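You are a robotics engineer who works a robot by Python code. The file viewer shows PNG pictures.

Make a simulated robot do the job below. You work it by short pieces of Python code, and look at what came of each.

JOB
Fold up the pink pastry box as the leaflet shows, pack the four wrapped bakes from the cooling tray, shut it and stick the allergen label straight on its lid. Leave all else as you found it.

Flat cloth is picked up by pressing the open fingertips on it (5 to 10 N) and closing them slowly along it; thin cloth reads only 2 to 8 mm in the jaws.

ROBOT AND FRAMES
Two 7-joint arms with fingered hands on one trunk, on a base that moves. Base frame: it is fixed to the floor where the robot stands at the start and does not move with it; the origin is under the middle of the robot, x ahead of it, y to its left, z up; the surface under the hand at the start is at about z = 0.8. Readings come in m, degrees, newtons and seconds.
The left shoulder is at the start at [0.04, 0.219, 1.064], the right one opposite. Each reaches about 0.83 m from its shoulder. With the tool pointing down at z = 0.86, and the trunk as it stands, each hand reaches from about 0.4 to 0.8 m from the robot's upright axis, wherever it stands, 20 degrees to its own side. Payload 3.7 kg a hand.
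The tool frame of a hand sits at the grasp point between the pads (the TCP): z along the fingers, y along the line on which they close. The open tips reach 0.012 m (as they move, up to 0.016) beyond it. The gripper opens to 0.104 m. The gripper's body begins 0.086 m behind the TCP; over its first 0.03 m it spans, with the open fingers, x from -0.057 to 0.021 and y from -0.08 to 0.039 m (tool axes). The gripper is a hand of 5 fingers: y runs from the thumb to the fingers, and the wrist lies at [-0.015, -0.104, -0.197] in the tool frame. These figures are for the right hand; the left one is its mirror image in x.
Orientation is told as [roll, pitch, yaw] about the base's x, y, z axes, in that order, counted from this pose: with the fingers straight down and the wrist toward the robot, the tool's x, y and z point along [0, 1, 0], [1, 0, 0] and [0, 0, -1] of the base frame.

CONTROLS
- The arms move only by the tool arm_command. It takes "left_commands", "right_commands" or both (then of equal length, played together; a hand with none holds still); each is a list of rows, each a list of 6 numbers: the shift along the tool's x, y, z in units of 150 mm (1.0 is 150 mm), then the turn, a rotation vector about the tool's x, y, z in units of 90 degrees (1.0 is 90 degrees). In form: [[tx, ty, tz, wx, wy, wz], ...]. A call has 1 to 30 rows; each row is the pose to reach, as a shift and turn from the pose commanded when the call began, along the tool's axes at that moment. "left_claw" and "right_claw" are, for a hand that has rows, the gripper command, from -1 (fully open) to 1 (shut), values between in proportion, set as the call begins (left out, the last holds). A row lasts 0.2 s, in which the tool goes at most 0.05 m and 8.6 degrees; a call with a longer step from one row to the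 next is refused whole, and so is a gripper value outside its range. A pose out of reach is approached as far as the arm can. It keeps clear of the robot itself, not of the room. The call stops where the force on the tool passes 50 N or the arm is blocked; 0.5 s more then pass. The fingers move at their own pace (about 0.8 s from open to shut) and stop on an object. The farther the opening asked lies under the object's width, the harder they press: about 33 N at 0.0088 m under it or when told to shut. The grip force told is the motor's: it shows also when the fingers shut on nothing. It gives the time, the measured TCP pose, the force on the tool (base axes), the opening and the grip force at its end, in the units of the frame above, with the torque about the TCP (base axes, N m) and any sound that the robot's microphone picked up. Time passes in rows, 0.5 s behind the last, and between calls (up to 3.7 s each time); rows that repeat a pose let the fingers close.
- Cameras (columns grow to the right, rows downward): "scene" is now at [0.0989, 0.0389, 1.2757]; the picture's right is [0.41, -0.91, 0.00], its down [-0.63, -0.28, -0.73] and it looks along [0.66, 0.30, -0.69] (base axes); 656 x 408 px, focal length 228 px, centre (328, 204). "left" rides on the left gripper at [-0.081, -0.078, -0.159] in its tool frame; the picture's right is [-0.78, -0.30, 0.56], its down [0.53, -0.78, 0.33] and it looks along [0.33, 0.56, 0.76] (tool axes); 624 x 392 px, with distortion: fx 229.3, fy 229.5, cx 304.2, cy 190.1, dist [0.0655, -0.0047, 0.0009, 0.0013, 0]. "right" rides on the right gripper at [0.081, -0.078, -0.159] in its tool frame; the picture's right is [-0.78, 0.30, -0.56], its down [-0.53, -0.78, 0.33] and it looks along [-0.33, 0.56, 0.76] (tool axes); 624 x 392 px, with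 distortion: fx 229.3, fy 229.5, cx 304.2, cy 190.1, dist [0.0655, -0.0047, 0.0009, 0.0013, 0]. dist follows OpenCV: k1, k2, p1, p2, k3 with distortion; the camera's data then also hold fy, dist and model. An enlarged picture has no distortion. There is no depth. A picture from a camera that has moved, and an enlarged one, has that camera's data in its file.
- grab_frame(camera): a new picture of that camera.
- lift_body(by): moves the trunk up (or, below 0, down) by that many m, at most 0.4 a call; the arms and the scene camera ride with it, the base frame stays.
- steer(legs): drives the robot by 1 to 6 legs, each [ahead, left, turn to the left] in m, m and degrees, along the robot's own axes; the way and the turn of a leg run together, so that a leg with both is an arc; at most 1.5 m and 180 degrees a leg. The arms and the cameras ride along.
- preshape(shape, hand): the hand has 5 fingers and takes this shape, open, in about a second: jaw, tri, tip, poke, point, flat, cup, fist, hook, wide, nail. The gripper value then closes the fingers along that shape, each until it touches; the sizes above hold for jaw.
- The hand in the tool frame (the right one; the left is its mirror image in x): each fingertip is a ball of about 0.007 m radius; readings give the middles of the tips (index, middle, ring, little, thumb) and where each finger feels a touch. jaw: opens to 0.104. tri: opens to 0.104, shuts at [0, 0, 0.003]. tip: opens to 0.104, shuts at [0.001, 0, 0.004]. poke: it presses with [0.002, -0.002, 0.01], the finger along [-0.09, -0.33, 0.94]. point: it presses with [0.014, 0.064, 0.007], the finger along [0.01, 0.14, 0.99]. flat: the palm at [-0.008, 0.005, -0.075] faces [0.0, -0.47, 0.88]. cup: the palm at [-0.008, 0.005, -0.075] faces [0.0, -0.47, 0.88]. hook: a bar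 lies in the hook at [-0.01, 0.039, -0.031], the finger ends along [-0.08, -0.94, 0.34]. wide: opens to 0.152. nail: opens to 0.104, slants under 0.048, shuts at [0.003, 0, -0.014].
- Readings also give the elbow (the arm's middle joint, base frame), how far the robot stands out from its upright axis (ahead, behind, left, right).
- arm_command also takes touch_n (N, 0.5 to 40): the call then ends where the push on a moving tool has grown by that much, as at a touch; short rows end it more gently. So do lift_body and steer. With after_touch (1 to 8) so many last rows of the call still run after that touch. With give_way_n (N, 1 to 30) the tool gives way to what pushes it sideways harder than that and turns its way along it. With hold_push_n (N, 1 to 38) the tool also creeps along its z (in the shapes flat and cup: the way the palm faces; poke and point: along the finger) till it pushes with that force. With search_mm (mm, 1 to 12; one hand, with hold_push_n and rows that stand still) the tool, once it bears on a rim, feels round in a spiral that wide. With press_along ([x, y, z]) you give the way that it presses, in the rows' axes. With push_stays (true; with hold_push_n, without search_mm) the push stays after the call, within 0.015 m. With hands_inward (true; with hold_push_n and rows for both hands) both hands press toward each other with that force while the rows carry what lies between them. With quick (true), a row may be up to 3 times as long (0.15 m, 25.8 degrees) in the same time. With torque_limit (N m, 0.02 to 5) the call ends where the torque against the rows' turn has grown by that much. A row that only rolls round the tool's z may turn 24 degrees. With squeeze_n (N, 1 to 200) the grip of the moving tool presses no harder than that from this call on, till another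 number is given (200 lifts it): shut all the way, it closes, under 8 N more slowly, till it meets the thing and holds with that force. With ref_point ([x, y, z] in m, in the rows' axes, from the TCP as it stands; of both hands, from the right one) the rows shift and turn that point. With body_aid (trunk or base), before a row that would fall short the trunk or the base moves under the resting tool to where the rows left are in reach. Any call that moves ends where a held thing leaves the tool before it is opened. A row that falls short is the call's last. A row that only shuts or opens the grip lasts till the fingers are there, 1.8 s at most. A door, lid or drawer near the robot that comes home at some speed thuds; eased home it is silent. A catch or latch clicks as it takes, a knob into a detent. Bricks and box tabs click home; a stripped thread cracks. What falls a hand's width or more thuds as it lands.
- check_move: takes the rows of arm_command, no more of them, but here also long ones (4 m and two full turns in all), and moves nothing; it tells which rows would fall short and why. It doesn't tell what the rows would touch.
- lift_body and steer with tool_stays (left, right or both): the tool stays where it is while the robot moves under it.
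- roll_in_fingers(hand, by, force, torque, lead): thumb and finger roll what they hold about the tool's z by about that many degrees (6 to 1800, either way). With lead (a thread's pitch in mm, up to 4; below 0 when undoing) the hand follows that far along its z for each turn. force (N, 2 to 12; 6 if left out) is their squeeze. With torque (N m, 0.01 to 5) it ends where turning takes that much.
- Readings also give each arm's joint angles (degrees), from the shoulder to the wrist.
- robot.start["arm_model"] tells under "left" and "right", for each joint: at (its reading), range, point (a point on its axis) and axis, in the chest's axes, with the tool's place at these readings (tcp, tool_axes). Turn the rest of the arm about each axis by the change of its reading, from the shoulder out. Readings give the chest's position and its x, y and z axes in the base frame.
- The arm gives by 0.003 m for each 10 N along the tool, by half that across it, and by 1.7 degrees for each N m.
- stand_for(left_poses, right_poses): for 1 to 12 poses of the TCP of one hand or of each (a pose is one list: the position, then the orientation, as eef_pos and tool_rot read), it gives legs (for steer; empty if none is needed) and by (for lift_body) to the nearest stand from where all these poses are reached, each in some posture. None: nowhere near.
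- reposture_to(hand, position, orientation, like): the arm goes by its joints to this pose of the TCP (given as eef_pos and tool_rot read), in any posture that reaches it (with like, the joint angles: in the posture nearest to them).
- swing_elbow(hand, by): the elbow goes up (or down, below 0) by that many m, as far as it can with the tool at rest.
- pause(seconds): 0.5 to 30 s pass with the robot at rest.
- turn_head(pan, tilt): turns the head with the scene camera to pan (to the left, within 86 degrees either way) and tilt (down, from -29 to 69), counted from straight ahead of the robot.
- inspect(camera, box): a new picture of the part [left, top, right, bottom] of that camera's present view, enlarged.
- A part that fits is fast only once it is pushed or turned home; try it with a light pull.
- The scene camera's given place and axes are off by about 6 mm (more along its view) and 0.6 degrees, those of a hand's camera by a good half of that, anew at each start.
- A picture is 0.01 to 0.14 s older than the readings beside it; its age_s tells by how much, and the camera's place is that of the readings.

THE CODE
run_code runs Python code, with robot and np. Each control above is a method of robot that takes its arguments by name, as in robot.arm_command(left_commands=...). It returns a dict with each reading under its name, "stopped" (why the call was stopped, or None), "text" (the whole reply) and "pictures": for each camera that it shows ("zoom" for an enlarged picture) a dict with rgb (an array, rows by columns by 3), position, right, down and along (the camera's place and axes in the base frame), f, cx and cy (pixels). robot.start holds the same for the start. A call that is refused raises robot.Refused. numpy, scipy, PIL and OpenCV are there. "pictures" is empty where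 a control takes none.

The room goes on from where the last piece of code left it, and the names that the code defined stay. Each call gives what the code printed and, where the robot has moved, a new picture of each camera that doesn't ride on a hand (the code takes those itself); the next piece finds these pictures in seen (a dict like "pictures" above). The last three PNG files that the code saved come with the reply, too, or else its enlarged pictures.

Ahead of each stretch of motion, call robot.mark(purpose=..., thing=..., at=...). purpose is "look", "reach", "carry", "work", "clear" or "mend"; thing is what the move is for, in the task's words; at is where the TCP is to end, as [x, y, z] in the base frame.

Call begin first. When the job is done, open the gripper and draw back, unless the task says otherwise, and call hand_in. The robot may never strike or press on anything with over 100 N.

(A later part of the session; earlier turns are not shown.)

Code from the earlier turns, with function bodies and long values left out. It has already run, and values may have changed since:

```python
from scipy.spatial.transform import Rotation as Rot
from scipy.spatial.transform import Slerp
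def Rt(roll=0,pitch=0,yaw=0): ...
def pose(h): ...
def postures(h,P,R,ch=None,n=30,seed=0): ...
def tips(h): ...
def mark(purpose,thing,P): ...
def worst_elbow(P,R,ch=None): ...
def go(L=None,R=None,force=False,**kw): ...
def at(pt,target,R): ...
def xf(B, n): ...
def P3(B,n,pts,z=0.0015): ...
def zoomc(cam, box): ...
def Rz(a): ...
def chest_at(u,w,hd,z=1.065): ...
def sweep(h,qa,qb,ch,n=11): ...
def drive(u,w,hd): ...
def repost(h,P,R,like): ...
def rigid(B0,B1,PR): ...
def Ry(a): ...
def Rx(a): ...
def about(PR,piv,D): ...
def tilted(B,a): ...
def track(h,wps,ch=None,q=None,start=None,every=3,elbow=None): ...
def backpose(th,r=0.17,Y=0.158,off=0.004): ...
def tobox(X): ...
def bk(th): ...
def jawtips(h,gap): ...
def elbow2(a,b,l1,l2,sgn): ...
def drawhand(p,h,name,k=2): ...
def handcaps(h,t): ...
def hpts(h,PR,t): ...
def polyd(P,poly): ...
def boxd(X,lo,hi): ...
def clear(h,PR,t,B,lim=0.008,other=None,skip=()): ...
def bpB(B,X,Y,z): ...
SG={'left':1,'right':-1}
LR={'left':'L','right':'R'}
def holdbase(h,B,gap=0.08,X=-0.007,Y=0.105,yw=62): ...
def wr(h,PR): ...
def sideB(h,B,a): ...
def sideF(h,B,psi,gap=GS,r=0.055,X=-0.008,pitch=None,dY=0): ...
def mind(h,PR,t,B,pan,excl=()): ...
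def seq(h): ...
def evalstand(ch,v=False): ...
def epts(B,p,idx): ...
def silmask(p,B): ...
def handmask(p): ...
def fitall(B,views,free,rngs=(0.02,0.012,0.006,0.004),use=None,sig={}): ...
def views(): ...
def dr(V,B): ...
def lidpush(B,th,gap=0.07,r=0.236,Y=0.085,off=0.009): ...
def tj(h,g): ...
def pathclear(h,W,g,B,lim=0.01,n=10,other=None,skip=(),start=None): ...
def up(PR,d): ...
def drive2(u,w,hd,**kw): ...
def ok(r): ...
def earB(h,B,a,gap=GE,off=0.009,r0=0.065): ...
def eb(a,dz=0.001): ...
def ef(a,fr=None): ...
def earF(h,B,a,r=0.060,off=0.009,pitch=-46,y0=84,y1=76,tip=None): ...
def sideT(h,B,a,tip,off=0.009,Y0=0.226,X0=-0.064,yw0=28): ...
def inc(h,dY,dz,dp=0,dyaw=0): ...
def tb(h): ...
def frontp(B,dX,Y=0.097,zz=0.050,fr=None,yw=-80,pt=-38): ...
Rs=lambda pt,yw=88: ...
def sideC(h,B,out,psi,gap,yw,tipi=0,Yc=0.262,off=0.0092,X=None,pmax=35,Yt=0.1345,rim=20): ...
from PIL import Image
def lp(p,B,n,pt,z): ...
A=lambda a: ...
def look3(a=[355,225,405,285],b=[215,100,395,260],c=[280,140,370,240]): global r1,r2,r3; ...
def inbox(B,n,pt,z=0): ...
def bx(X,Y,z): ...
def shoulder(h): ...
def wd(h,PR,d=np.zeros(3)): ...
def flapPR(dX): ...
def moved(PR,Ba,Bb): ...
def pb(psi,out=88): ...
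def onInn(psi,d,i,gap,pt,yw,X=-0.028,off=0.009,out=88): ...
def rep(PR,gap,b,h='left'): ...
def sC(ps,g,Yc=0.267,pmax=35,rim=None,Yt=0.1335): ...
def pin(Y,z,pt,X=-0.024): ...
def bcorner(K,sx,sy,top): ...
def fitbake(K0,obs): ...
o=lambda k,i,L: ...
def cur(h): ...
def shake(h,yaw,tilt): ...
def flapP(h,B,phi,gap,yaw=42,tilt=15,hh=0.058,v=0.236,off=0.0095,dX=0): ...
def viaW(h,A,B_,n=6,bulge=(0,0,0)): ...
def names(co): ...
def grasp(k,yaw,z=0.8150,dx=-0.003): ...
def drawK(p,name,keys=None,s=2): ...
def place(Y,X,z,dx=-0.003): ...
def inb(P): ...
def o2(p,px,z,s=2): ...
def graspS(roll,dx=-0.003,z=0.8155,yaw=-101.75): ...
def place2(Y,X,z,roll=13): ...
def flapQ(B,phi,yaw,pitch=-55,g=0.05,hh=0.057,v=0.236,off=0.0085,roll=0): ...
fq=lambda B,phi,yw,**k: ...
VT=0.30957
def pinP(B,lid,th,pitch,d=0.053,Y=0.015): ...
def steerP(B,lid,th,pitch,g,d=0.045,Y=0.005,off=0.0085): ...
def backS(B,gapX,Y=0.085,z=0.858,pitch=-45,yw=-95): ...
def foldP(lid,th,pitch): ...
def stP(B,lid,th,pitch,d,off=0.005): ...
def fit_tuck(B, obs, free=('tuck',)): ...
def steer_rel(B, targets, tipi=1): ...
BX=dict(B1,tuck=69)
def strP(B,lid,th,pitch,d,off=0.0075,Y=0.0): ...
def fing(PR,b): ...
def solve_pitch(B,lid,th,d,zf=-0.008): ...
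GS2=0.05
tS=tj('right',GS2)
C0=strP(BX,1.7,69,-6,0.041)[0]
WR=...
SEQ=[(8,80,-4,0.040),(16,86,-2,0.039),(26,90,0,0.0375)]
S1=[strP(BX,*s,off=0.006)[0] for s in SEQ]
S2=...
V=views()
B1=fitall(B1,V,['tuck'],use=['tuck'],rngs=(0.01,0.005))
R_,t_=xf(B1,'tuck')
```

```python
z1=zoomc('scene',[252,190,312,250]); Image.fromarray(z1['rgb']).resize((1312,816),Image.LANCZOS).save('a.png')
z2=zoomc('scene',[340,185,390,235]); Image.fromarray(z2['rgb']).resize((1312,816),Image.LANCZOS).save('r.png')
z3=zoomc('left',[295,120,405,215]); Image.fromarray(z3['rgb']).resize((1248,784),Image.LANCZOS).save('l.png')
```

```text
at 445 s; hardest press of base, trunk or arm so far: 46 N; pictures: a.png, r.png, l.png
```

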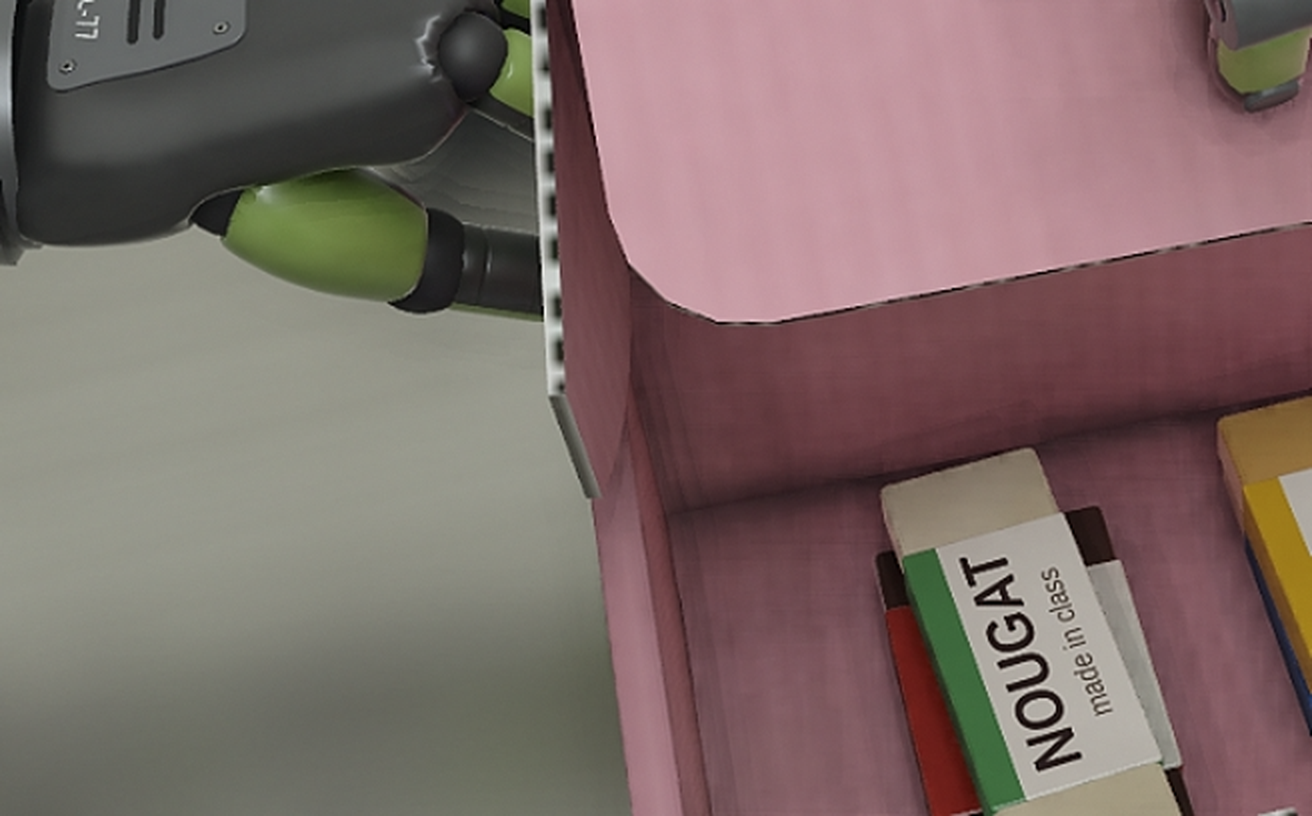

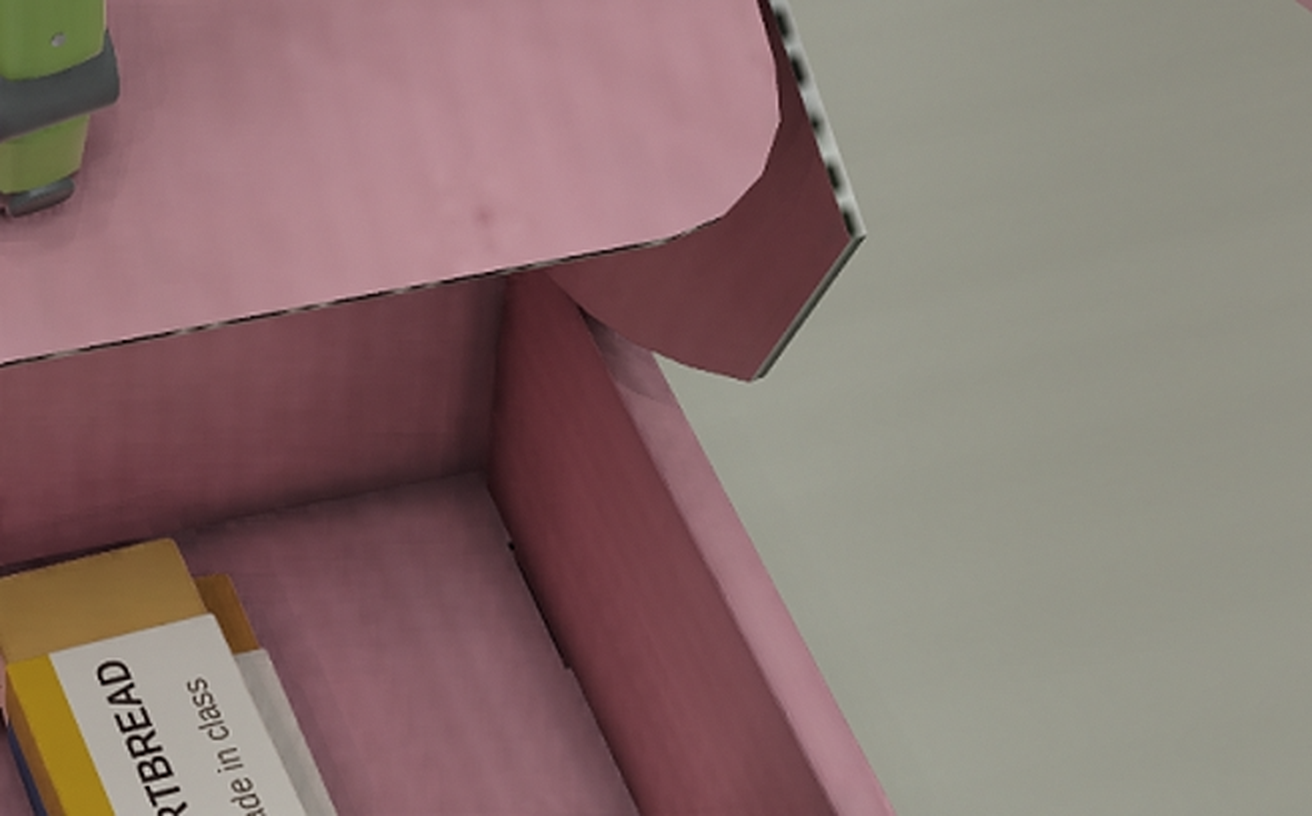

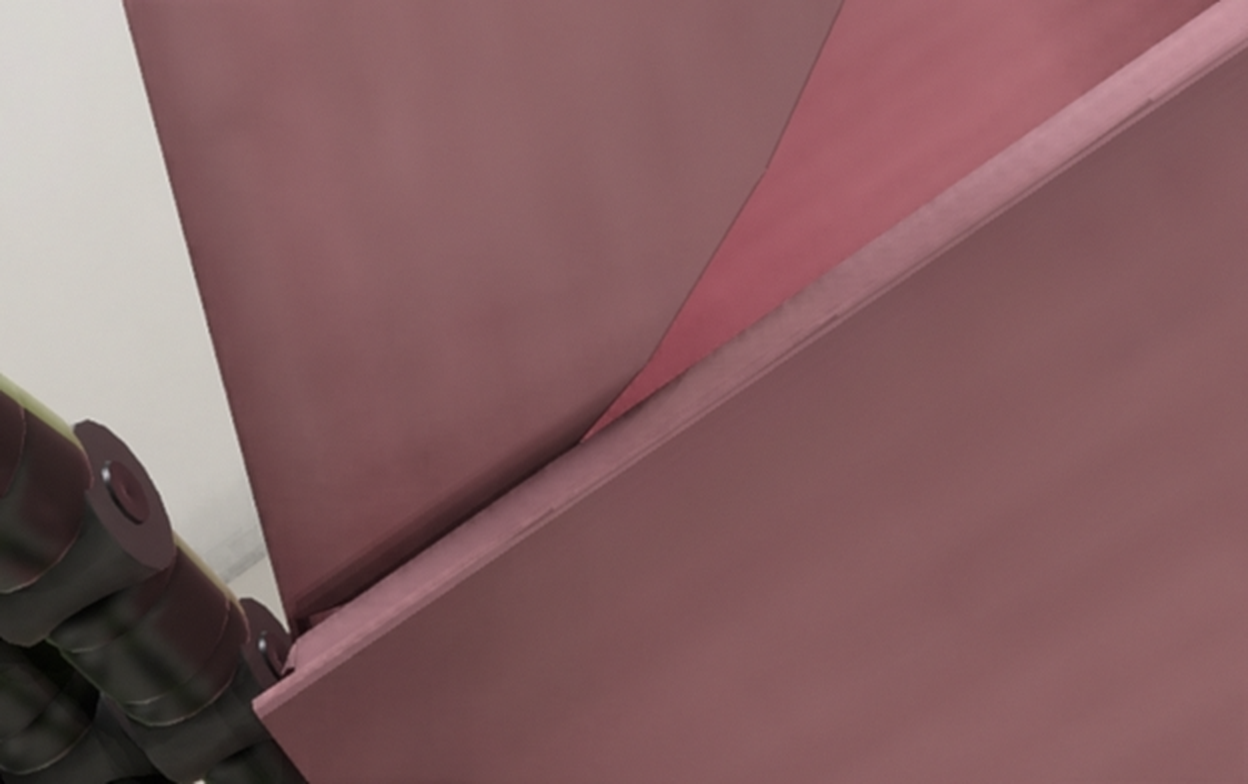

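```python
BJ=dict(B1); BU=dict(BJ,lid=1.7,tuck=69,flapL=82.5,flapR=80.5)
GQ=0.035
def fqh(h,B,phi,yaw,hh,v,off=0.007,pitch=-64):
    s=SG[h]; n='flap'+LR[h]; b=dict(B); b[n]=phi
    c=P3(b,n,(v,s*(0.113+hh)),-off)[0]
    return at(tj(h,GQ)[0],c,Rz(B['yaw'])@Rt(0,pitch,-s*yaw))
SEQ=[(68,62,0.046,0.229),(84,60,0.046,0.229),(100,55,0.046,0.227),(116,48,0.047,0.224),(131,42,0.048,0.221)]
for phi,yw,hh,v in SEQ:
    b=dict(BU,flapL=max(phi,82),flapR=max(phi,81))
    PL=fqh('left',BU,phi,yw,hh,v); PRr=fqh('right',BU,phi,yw,hh,v)
    print(phi,np.round(PL[0],3),wd('left',PL),clear('left',PL,tj('left',GQ),b,lim=0.009),'||',np.round(PRr[0],3),wd('right',PRr),np.round(worst_elbow(*PRr),2),clear('right',PRr,tj('right',GQ),b,lim=0.009,other=('left',PL,tj('left',GQ))))
FL=[fqh('left',BU,*s) for s in SEQ]; FR=[fqh('right',BU,*s) for s in SEQ]
PL0=cur('left')
WL=[up(PL0,[0.004,0.065,0.01]),(np.array([0.565,0.345,0.905]),Rz(-2)@Rt(0,-58,-76)),FL[0]]
BACK=[strP(BU,12,82,-3,0.05)[0],strP(BU,2,69,-5,0.05,off=0.02)[0]]
WR=[(np.array([0.555,0.10,1.075]),Rz(-2)@Rt(0,-15,18)),(np.array([0.535,0.005,1.035]),Rz(-2)@Rt(0,-38,42)),(np.array([0.53,0.005,0.965]),Rz(-2)@Rt(0,-56,56)),FR[0]]
pathclear('left',WL,GQ,BU,lim=0.012,n=20); pathclear('right',WR,GS2,BU,lim=0.014,n=30,start=BACK[-1])
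go(L=WL+FL[1:],check=True); go(R=BACK+WR+FR[1:],check=True)
```

```text
68 [0.543 0.325 0.93 ] 0.432 index2/flapL:9 || [0.531 0.022 0.93 ] 0.538 [-0.18 -0.18] index2/flapR:8
84 [0.537 0.314 0.93 ] 0.42 index2/flapL:-2 index1/flapL:7 middle2/flapL:8 || [0.526 0.034 0.93 ] 0.521 [-0.19 -0.16] index2/flapR:-2 index1/flapR:7 middle2/flapR:8
100 [0.534 0.301 0.928] 0.404 index2/flapL:-2 middle2/flapL:5 index1/flapL:9 || [0.523 0.047 0.928] 0.496 [-0.2  -0.14] index2/flapR:-2 middle2/flapR:5 index1/flapR:9
116 [0.533 0.287 0.925] 0.388 index2/flapL:-2 middle2/flapL:2 thumb2/outL:8 thumb1/outL:8 thumb2/rimL:8 thumb1/rimL:8 || [0.523 0.061 0.925] 0.468 [-0.2  -0.11] index2/flapR:-2 middle2/flapR:2 thumb2/outR:8 thumb1/outR:8 thumb2/rimR:8 thumb1/rimR:8
131 [0.535 0.274 0.922] 0.382 index2/flapL:-2 thumb1/outL:-1 thumb1/rimL:-1 middle2/flapL:0 thumb1/innL:0 thumb2/outL:1 thumb2/rimL:1 || [0.527 0.073 0.922] 0.448 [-0.2  -0.08] index2/flapR:-2 thumb1/outR:-1 thumb1/rimR:-1 middle2/flapR:0 thumb1/innR:0 thumb2/outR:1 thumb2/rimR:1
l 0 [0.606 0.277 0.859] index1/lid:2 index1/flapL:2 index2/lid:4 index2/back:6
l 1 [0.607 0.288 0.86 ] index1/lid:2 index1/flapL:3 index2/lid:4 index2/back:7 index2/flapL:10
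l 2 [0.608 0.298 0.862] index1/lid:3 index1/flapL:3 index2/lid:5 index2/flapL:5 index2/back:7 index2/earBL:11
l 3 [0.608 0.309 0.864] index1/lid:5 index1/flapL:5 index2/back:7 index2/lid:7 index2/earBL:7 index2/flapL:7 index2/outL:8
l 4 [0.609 0.319 0.865] index2/outL:8 index2/back:9 index2/earBL:9 index2/rimL:11 index1/lid:12 index1/flapL:12
l 19 [0.543 0.325 0.93 ] index2/flapL:9
r 0 [0.566 0.162 1.073] thumb2/tuck:10
r 1 [0.565 0.152 1.073] thumb2/tuck:9
r 2 [0.563 0.142 1.074] thumb2/tuck:8
r 3 [0.561 0.132 1.074] thumb2/tuck:7
r 4 [0.559 0.122 1.074] thumb2/tuck:7
r 5 [0.557 0.112 1.075] thumb2/tuck:6 thumb1/tuck:13
r 6 [0.555 0.102 1.075] thumb2/tuck:5 thumb1/tuck:12
r 7 [0.554 0.094 1.072] thumb2/tuck:2 thumb1/tuck:9
r 8 [0.552 0.085 1.069] thumb2/tuck:-3 thumb1/tuck:7
r 9 [0.55  0.077 1.065] thumb2/tuck:-7 thumb1/tuck:9
r 10 [0.548 0.069 1.062] thumb2/tuck:1
r 11 [0.547 0.061 1.058] thumb2/tuck:11
r 27 [0.53  0.012 0.951] index2/flapR:14
r 28 [0.53  0.017 0.94 ] index2/flapR:10
r 29 [0.531 0.022 0.93 ] index2/flapR:5
10 every row is in reach
left fingertips at the last pose, as now bent (base frame): [[0.432, 0.413, 0.926], [0.44, 0.428, 0.926], [0.444, 0.444, 0.929], [0.442, 0.462, 0.935], [0.427, 0.422, 0.91]]
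17 every row is in reach
right fingertips at the last pose, as now bent (base frame): [[0.484, 0.246, 0.95], [0.498, 0.236, 0.95], [0.511, 0.225, 0.952], [0.518, 0.208, 0.959], [0.473, 0.218, 0.892]]
at 445 s; hardest press of base, trunk or arm so far: 46 N; pictures: scene
```

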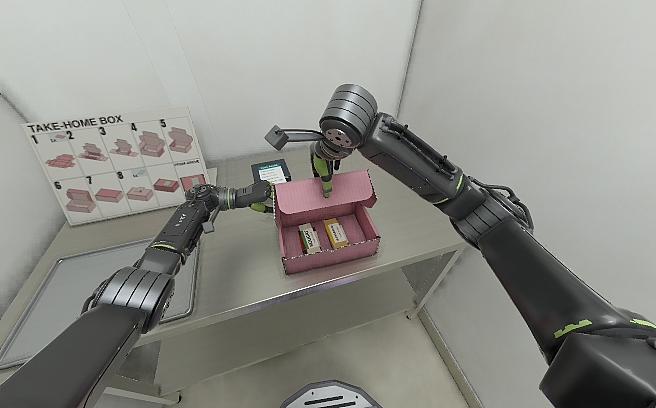

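```python
SEQ=[(67,62,0.046,0.237),(84,60,0.046,0.237),(100,55,0.046,0.235),(116,48,0.047,0.2325),(131,42,0.048,0.230)]
FL=[fqh('left',BU,*s) for s in SEQ]; FR=[fqh('right',BU,*s) for s in SEQ]
WL=[up(PL0,[0.006,0.065,0.01]),(np.array([0.57,0.348,0.91]),Rz(-2)@Rt(0,-58,-76)),FL[0]]
WR=[(np.array([0.555,0.11,1.088]),Rz(-2)@Rt(0,-12,14)),(np.array([0.545,0.035,1.08]),Rz(-2)@Rt(0,-26,30)),(np.array([0.532,-0.005,1.02]),Rz(-2)@Rt(0,-44,46)),(np.array([0.53,0.005,0.965]),Rz(-2)@Rt(0,-58,57)),FR[0]]
pathclear('right',WR,GQ,BU,lim=0.011,n=30,start=BACK[-1])
print(clear('left',FL[-1],tj('left',GQ),dict(BU,flapL=131),lim=0.009))
mark('mend','lid of the box',BACK[-1][0])
ok(go(R=BACK,step=0.016,quiet=True))
mark('mend','flaps of the lid',FR[0][0])
ok(go(L=WL,R=WR,lg=GQ,rg=GQ,step=0.03,rstep=7.5))
V=views()
B1=fitall(BU,V,['u','w','yaw','back','lid','tuck','flapL','flapR'],use=['base','front','back','lid','tuck','flapL','flapR','outL','outR'],rngs=(0.01,0.006,0.004))
for h in ('left','right'):
    R_,t_=xf(B1,'flap'+LR[h]); print(np.round((tips(h)[0]-t_)@R_,4))
dr(V,B1)
```

```text
r 29 [0.531 0.021 0.938] index2/flapR:9
index2/flapL:-2 middle2/flapL:0 ring2/flapL:5 thumb1/outL:8 thumb1/rimL:8 thumb1/innL:8
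left P [0.5423 0.325  0.9376] rpy [  0.4 -64.  -65. ] F [-0.6  0.5  0.5] T [ 0.   -0.02 -0.02] gap 0.0342 ff 0.1 el [0.19 0.62 0.87] q [ 12  24  -8  98 -66  43 102]
right P [0.531  0.0213 0.9362] rpy [  0.3 -64.3  59.1] F [ 0.5  0.3 -0.7] T [ 0.   -0.06  0.01] gap 0.0351 ff 0.1 el [ 0.15 -0.08  0.91] q [ 31  27  -4  66 126 -75 -86]
{'u': 0.5002, 'w': 0.1737, 'yaw': -2.7, 'back': 91.4, 'lid': 5.5, 'tuck': 70.0, 'flapL': 82.2, 'flapR': 82.2} res 0.8 mm {'base': 15, 'front': 48, 'lid': 44, 'tuck': 107, 'flapL': 35, 'outL': 41, 'flapR': 30, 'outR': 50, 'back': 1}
[ 0.2407  0.1476 -0.0203]
[ 0.2389 -0.1448 -0.018 ]
at 450 s; hardest press of base, trunk or arm so far: 46 N; pictures: scene, a.png, l.png, r.png
```

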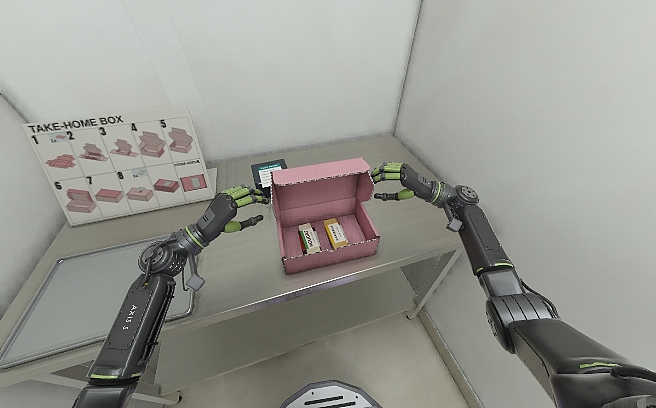

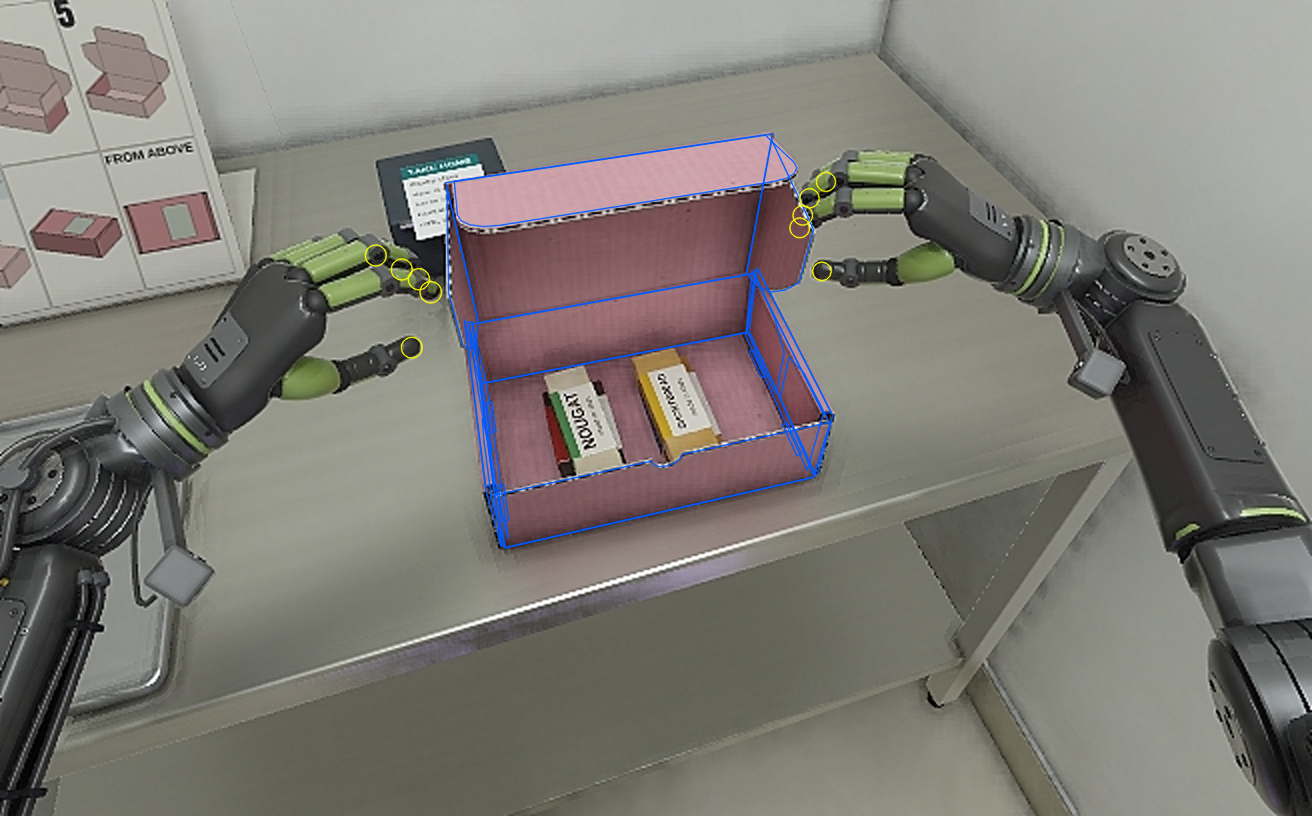

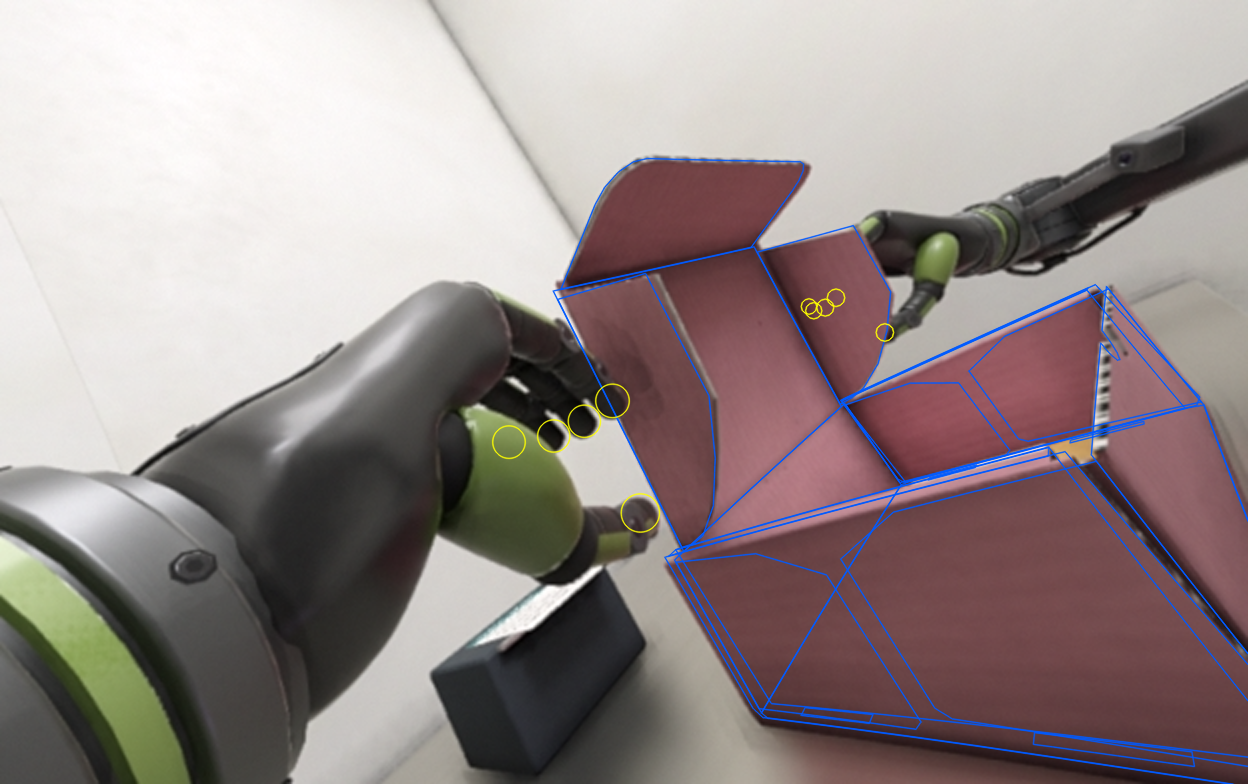

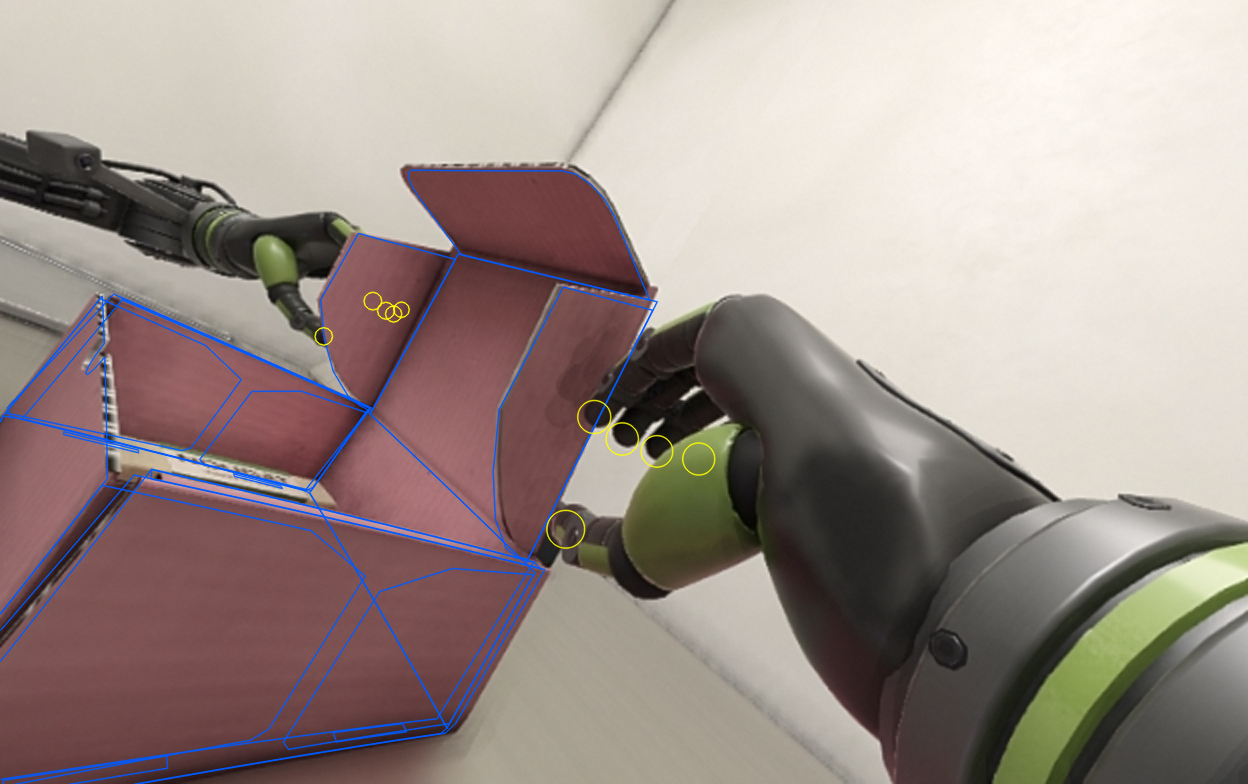

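```python
BU=dict(B1,back=90,lid=7,w=0.1742)
SEQ=[(78,62,0.045,0.238,7),(88,60,0.045,0.238,7),(102,55,0.045,0.236,6.5),(117,48,0.046,0.2335,6),(131,42,0.047,0.231,5)]
FL=[fqh('left',dict(BU,lid=l),p_,y_,h_,v_) for p_,y_,h_,v_,l in SEQ]; FR=[fqh('right',dict(BU,lid=l),p_,y_,h_,v_) for p_,y_,h_,v_,l in SEQ]
mark('work','flaps of the lid',FR[-1][0])
ok(go(L=FL,R=FR,step=0.008,rstep=3))
V=views()
B1=fitall(dict(BU,flapL=129,flapR=129,lid=4),V,['u','w','yaw','back','lid','tuck','flapL','flapR'],use=['base','front','back','lid','tuck','flapL','flapR','outL','outR'],rngs=(0.01,0.006,0.004))
for h in ('left','right'):
    R_,t_=xf(B1,'flap'+LR[h]); print(np.round((tips(h)[0]-t_)@R_,4))
dr(V,B1)
```

```text
stopped: None {'left_touch': [[-0.0097, 0.0245, 0.0121], None, None, None, None], 'right_touch': [[0.0097, 0.0257, 0.0126], None, None, None, None]}
left P [0.5307 0.2742 0.9285] rpy [ -0.1 -64.2 -44.4] F [-0.3  1.1 -0.8] T [-0.02 -0.    0.02] gap 0.0339 ff 0.0 el [0.14 0.59 0.84] q [   4   17  -18  112 -109   13  130]
right P [0.521  0.0728 0.9292] rpy [ -0.4 -64.1  39.7] F [-0.2 -1.1 -1. ] T [ 0.02 -0.01  0.  ] gap 0.0344 ff 0.1 el [ 0.07 -0.05  0.86] q [ 12  23  -4  96 114 -42 -80]
{'u': 0.514, 'w': 0.1724, 'yaw': -2.1, 'back': 90.6, 'lid': 1.3, 'tuck': 68.6, 'flapL': 120.2, 'flapR': 122.7} res 0.6 mm {'base': 8, 'front': 19, 'lid': 46, 'tuck': 102, 'flapL': 20, 'outL': 43, 'flapR': 25, 'outR': 44}
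[ 0.2285  0.175  -0.0071]
[ 0.2298 -0.178  -0.0083]
at 452 s; hardest press of base, trunk or arm so far: 46 N; pictures: scene, a.png, l.png, r.png
```

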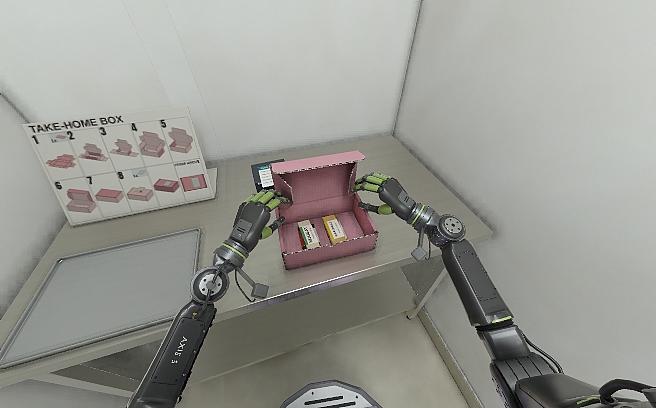

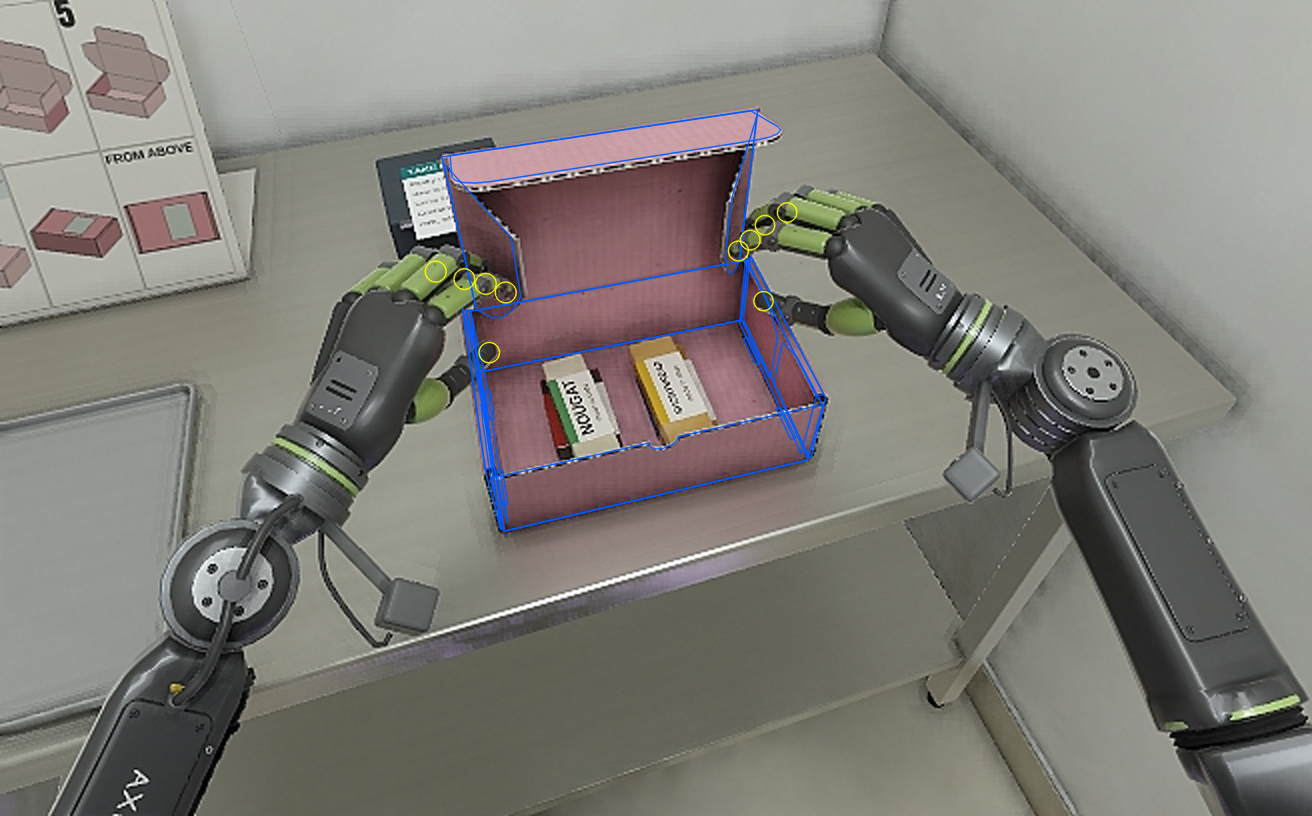

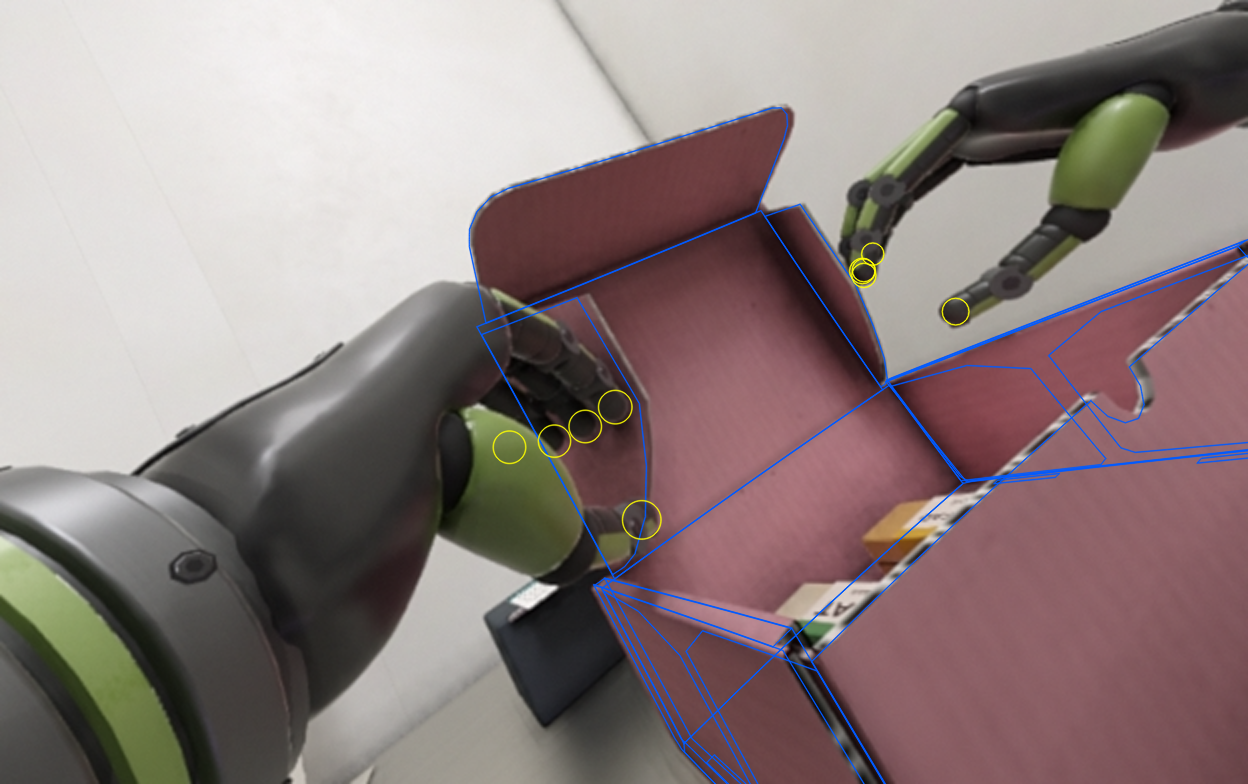

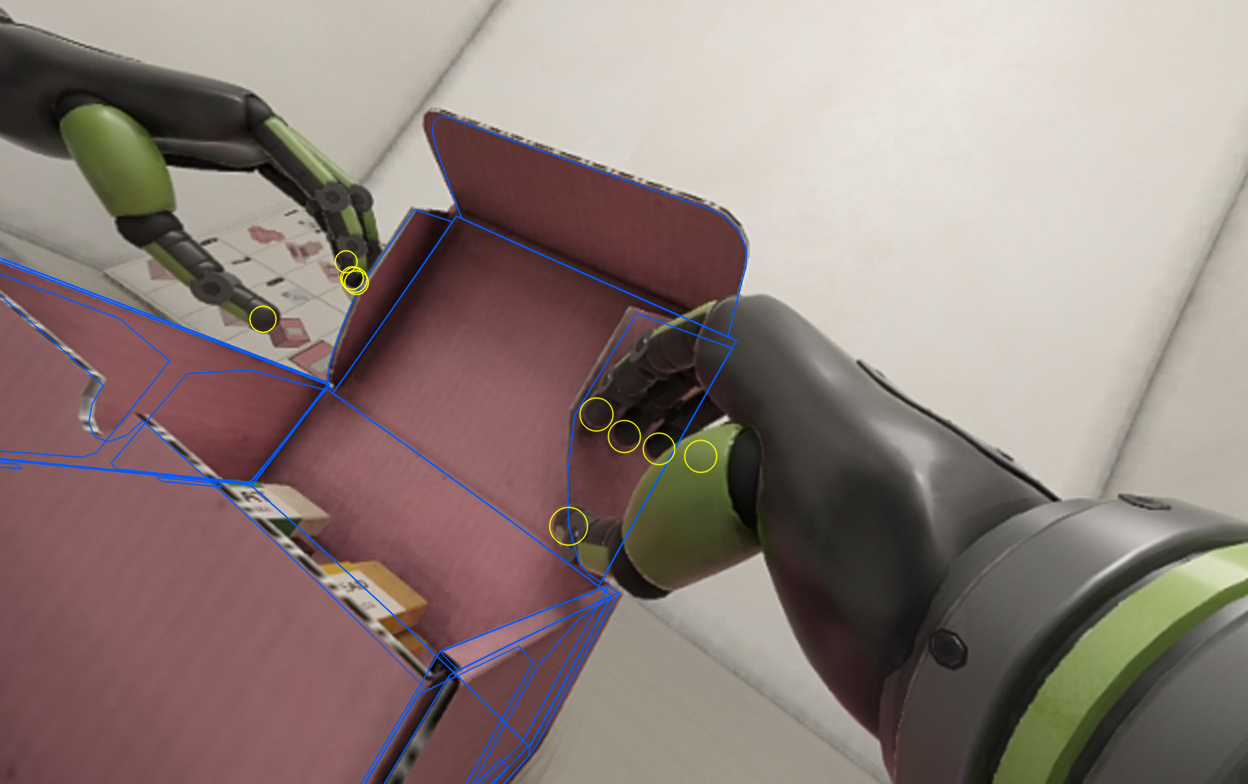

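```python
BC=dict(B1); BU=dict(B1,back=90,lid=4,flapL=82,flapR=82,tuck=69)
GD=0.04
def strad(h,B,YT,v=0.252,behind=0.0105,yaw=90,tilt=15,g=GD,roll=0):
    # middle fingertip 'behind' the lid's mid-plane; thumb tip at |Y|=YT and height v on the lid
    s=SG[h]; R_,t_=xf(B,'lid'); R=Rz(B['yaw'])@shake(h,yaw,tilt)@Rz(s*roll); t=tj(h,g)
    dl=(R@(t[1]-t[4]))@R_
    return at(t[4],R_@np.array([v,s*YT,-behind-dl[2]])+t_,R)
for h in ('left','right'):
    for YT,phi in ((0.15,82),(0.126,82),(0.105,110),(0.082,132)):
        PR=strad(h,BU,YT); b=dict(BU,flapL=phi,flapR=phi); R_,t_=xf(b,'flap'+LR[h])
        print(h,YT,np.round(PR[0],3),wd(h,PR),np.round((PR[1]@tj(h,GD)[4]+PR[0]-t_)@R_,4),clear(h,PR,tj(h,GD),b,lim=0.008))
    for o_ in postures(h,*strad(h,BU,0.15),n=12)[::2]: print('   ',o_)
```

```text
left 0.15 [0.577 0.323 0.971] 0.417 [ 0.252   0.1613 -0.0306] 
left 0.126 [0.576 0.299 0.971] 0.416 [ 0.252   0.1579 -0.0069] thumb2/flapL:-2 index2/lid:7 index2/flapL:7
left 0.105 [0.575 0.278 0.971] 0.417 [ 0.252   0.1566 -0.0075] thumb2/flapL:-2 middle2/lid:2 ring2/lid:2 ring2/flapL:2 index2/lid:3 middle2/flapL:3 index2/flapL:7
left 0.082 [0.574 0.255 0.971] 0.419 [ 0.252   0.166  -0.0062] thumb2/flapL:-3 little2/lid:1 ring2/lid:1 little2/flapL:1 middle2/lid:2 index2/lid:3
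    (array([0.23, 0.56, 0.86]), array([ 21.,  12.,   3., 102.,  64., -62.,  39.]), 35)
    (array([0.23, 0.62, 0.88]), array([  22.,   24.,   -8.,  102., -110.,   50., -135.]), 37)
    (array([0.25, 0.37, 0.91]), array([ 35., -23.,  40., 102.,  38., -94.,  13.]), 0)
    (array([0.26, 0.72, 0.98]), array([  36.,   49.,  -41.,  102.,  -98.,   22., -123.]), 42)
    (array([0.28, 0.74, 1.04]), array([ 54.,  57., -68., 102.,  89.,  -7.,  61.]), 42)
    (array([0.3 , 0.74, 1.07]), array([  66.,   58.,  -84.,  102.,  -42.,    0., -162.]), 10)
right 0.15 [0.566 0.018 0.971] 0.528 [ 0.252  -0.1613 -0.0306] 
right 0.126 [0.567 0.042 0.971] 0.518 [ 0.252  -0.1579 -0.0069] thumb2/flapR:-2 index2/lid:7 index2/flapR:7
right 0.105 [0.567 0.063 0.971] 0.508 [ 0.252  -0.1566 -0.0075] thumb2/flapR:-2 middle2/lid:1 ring2/lid:2 ring2/flapR:2 index2/lid:3 middle2/flapR:3 index2/flapR:7
right 0.082 [0.568 0.086 0.971] 0.5 [ 0.252  -0.166  -0.0062] thumb2/flapR:-3 little2/lid:1 middle2/lid:1 ring2/lid:1 little2/flapR:1 index2/lid:3
    (array([ 0.2 , -0.06,  0.92]), array([ 39.,  20.,   6.,  69.,  84., -78.,  15.]), 37)
    (array([ 0.19, -0.07,  0.93]), array([ 39.,  21.,   3.,  69.,  87., -76.,  15.]), 39)
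    (array([ 0.17, -0.13,  0.96]), array([  42.,   37.,  -23.,   69.,  -68.,   59., -168.]), 4)
    (array([ 0.16, -0.15,  0.98]), array([ 45.,  41., -33.,  69., 121., -55.,   9.]), 43)
    (array([0.3 , 0.08, 1.  ]), array([  62.,  -11.,   68.,   69.,   20., -111.,  -10.]), 4)
    (array([ 0.17, -0.19,  1.09]), array([ 74.,  53., -90.,  69.,  -6.,  41., 161.]), 11)
at 452 s; hardest press of base, trunk or arm so far: 46 N; pictures: none, as the robot has not moved
```

```python
GD=0.05
def strad(h,B,YT,v=0.238,behind=0.0105,yaw=90,tilt=15,g=GD,roll=32):
    s=SG[h]; R_,t_=xf(B,'lid'); R=Rz(B['yaw'])@shake(h,yaw,tilt)@Rz(s*roll); t=tj(h,g)
    dl=(R@(t[0]-t[4]))@R_
    return at(t[4],R_@np.array([v,s*YT,-behind-dl[2]])+t_,R)
for roll in (32,-32): print(roll,np.round(strad('left',BU,0.12,roll=roll)[1][:,1],2),np.round(strad('right',BU,0.12,roll=roll)[1][:,1],2))
```

```text
32 [ 0.84 -0.17  0.51] [0.85 0.11 0.51]
-32 [ 0.85  0.11 -0.51] [ 0.84 -0.17 -0.51]
at 452 s; hardest press of base, trunk or arm so far: 46 N; pictures: none, as the robot has not moved
```

```python
for h in ('left','right'):
    for YT,phi in ((0.15,82),(0.126,82),(0.105,110),(0.082,132)):
        PR=strad(h,BU,YT); b=dict(BU,flapL=phi,flapR=phi); R_,t_=xf(b,'flap'+LR[h]); R2_,t2_=xf(b,'lid')
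        print(h,YT,np.round(PR[0],3),wd(h,PR),np.round((PR[1]@tj(h,GD)[4]+PR[0]-t_)@R_,4),np.round((PR[1]@tj(h,GD)[0]+PR[0]-t2_)@R2_,4),clear(h,PR,tj(h,GD),b,lim=0.008))
PATH={}
for h in ('left','right'):
    back=[fqh(h,dict(BU,lid=l),p_,y_,h_,0.229) for p_,y_,h_,l in ((100,52,0.06,3),(72,64,0.058,5))]
    S0=strad(h,BU,0.145); s=SG[h]
    mid=(0.5*(back[-1][0]+S0[0])+[0,s*0.022,0],Slerp([0,1],Rot.from_matrix([back[-1][1],S0[1]]))(0.5).as_matrix())
    PATH[h]=(back,[mid,up(S0,[0.004,0,0])])
    pathclear(h,PATH[h][1],GD,dict(BU,lid=6),lim=0.01,n=16,start=back[-1])
    go(**{h[0].upper():back+PATH[h][1]+[strad(h,BU,0.126),strad(h,BU,0.08)]},check=True,rstep=6)
```

```text
left 0.15 [0.577 0.318 0.974] 0.458 [ 0.238   0.1616 -0.0306] [ 0.2722  0.1388 -0.0105] 
left 0.126 [0.576 0.294 0.974] 0.457 [ 0.238   0.1583 -0.0068] [ 0.2722  0.1148 -0.0105] thumb2/flapL:-2 index2/lid:2 index2/flapL:2
left 0.105 [0.576 0.273 0.974] 0.457 [ 0.238   0.157  -0.0076] [ 0.2722  0.0938 -0.0105] thumb2/flapL:-1 index2/lid:1
left 0.082 [0.575 0.25  0.974] 0.458 [ 0.238   0.1663 -0.0064] [ 0.2722  0.0708 -0.0105] thumb2/flapL:-3 index2/lid:1
right 0.15 [0.567 0.022 0.974] 0.567 [ 0.238  -0.1616 -0.0306] [ 0.2722 -0.1388 -0.0105] 
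right 0.126 [0.567 0.046 0.974] 0.557 [ 0.238  -0.1583 -0.0068] [ 0.2722 -0.1148 -0.0105] thumb2/flapR:-2 index2/lid:2 index2/flapR:2
right 0.105 [0.568 0.067 0.974] 0.548 [ 0.238  -0.157  -0.0076] [ 0.2722 -0.0938 -0.0105] thumb2/flapR:-1 index2/lid:2
right 0.082 [0.569 0.09  0.974] 0.54 [ 0.238  -0.1663 -0.0064] [ 0.2722 -0.0708 -0.0105] thumb2/flapR:-3 index2/lid:2
l 0 [0.541 0.326 0.929] index2/flapL:9
15 every row is in reach
left fingertips at the last pose, as now bent (base frame): [[0.494, 0.406, 0.989], [0.503, 0.412, 0.976], [0.509, 0.422, 0.964], [0.515, 0.439, 0.955], [0.454, 0.405, 0.959]]
r 0 [0.53  0.017 0.929] index2/flapR:9
15 every row is in reach
right fingertips at the last pose, as now bent (base frame): [[0.53, 0.271, 0.991], [0.539, 0.27, 0.977], [0.551, 0.265, 0.964], [0.564, 0.254, 0.956], [0.495, 0.252, 0.961]]
at 452 s; hardest press of base, trunk or arm so far: 46 N; pictures: scene
```

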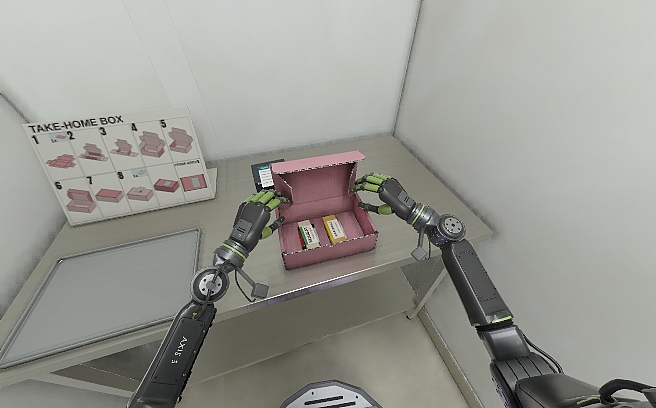

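```python
mark('mend','flaps of the lid',PATH['right'][1][-1][0])
ok(go(L=PATH['left'][0],R=PATH['right'][0],step=0.018,rstep=7,quiet=True))
ok(go(L=PATH['left'][1],R=PATH['right'][1],lg=GD,rg=GD,step=0.025,rstep=7))
V=views()
B1=fitall(dict(BU,lid=6),V,['u','w','yaw','back','lid','tuck','flapL','flapR'],use=['base','front','back','lid','tuck','flapL','flapR','outL','outR'],rngs=(0.01,0.006,0.004))
for h in ('left','right'):
    R_,t_=xf(B1,'flap'+LR[h]); R2_,t2_=xf(B1,'lid'); print(np.round((tips(h)[4]-t_)@R_,4),np.round((tips(h)[0]-t2_)@R2_,4))
dr(V,B1)
```

```text
left P [0.58   0.3157 0.9741] rpy [-72.4 -31.  -11.6] F [-0.7 -0.7 -0.7] T [-0.02 -0.    0.04] gap 0.0472 ff 0.1 el [0.25 0.66 0.92] q [ 27  36 -26  91 -54  30 157]
right P [0.57   0.0272 0.9775] rpy [ 72.2 -30.7   7.5] F [ 0.4 -0.1  0.4] T [ 0.01 -0.03 -0.06] gap 0.0496 ff 0.0 el [ 0.2  -0.1   0.96] q [ 45  28 -17  53 127 -71 -32]
{'u': 0.5143, 'w': 0.172, 'yaw': -1.5, 'back': 91.8, 'lid': 0.7, 'tuck': 70.6, 'flapL': 87.0, 'flapR': 87.3} res 0.7 mm {'base': 10, 'front': 31, 'lid': 57, 'tuck': 102, 'flapL': 33, 'outL': 40, 'flapR': 35, 'outR': 47}
[ 0.2367  0.1547 -0.0324] [ 0.2725  0.1359 -0.0139]
[ 0.2395 -0.1561 -0.0294] [ 0.2755 -0.1338 -0.0118]
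at 457 s; hardest press of base, trunk or arm so far: 46 N; pictures: scene, a.png, l.png, r.png
```

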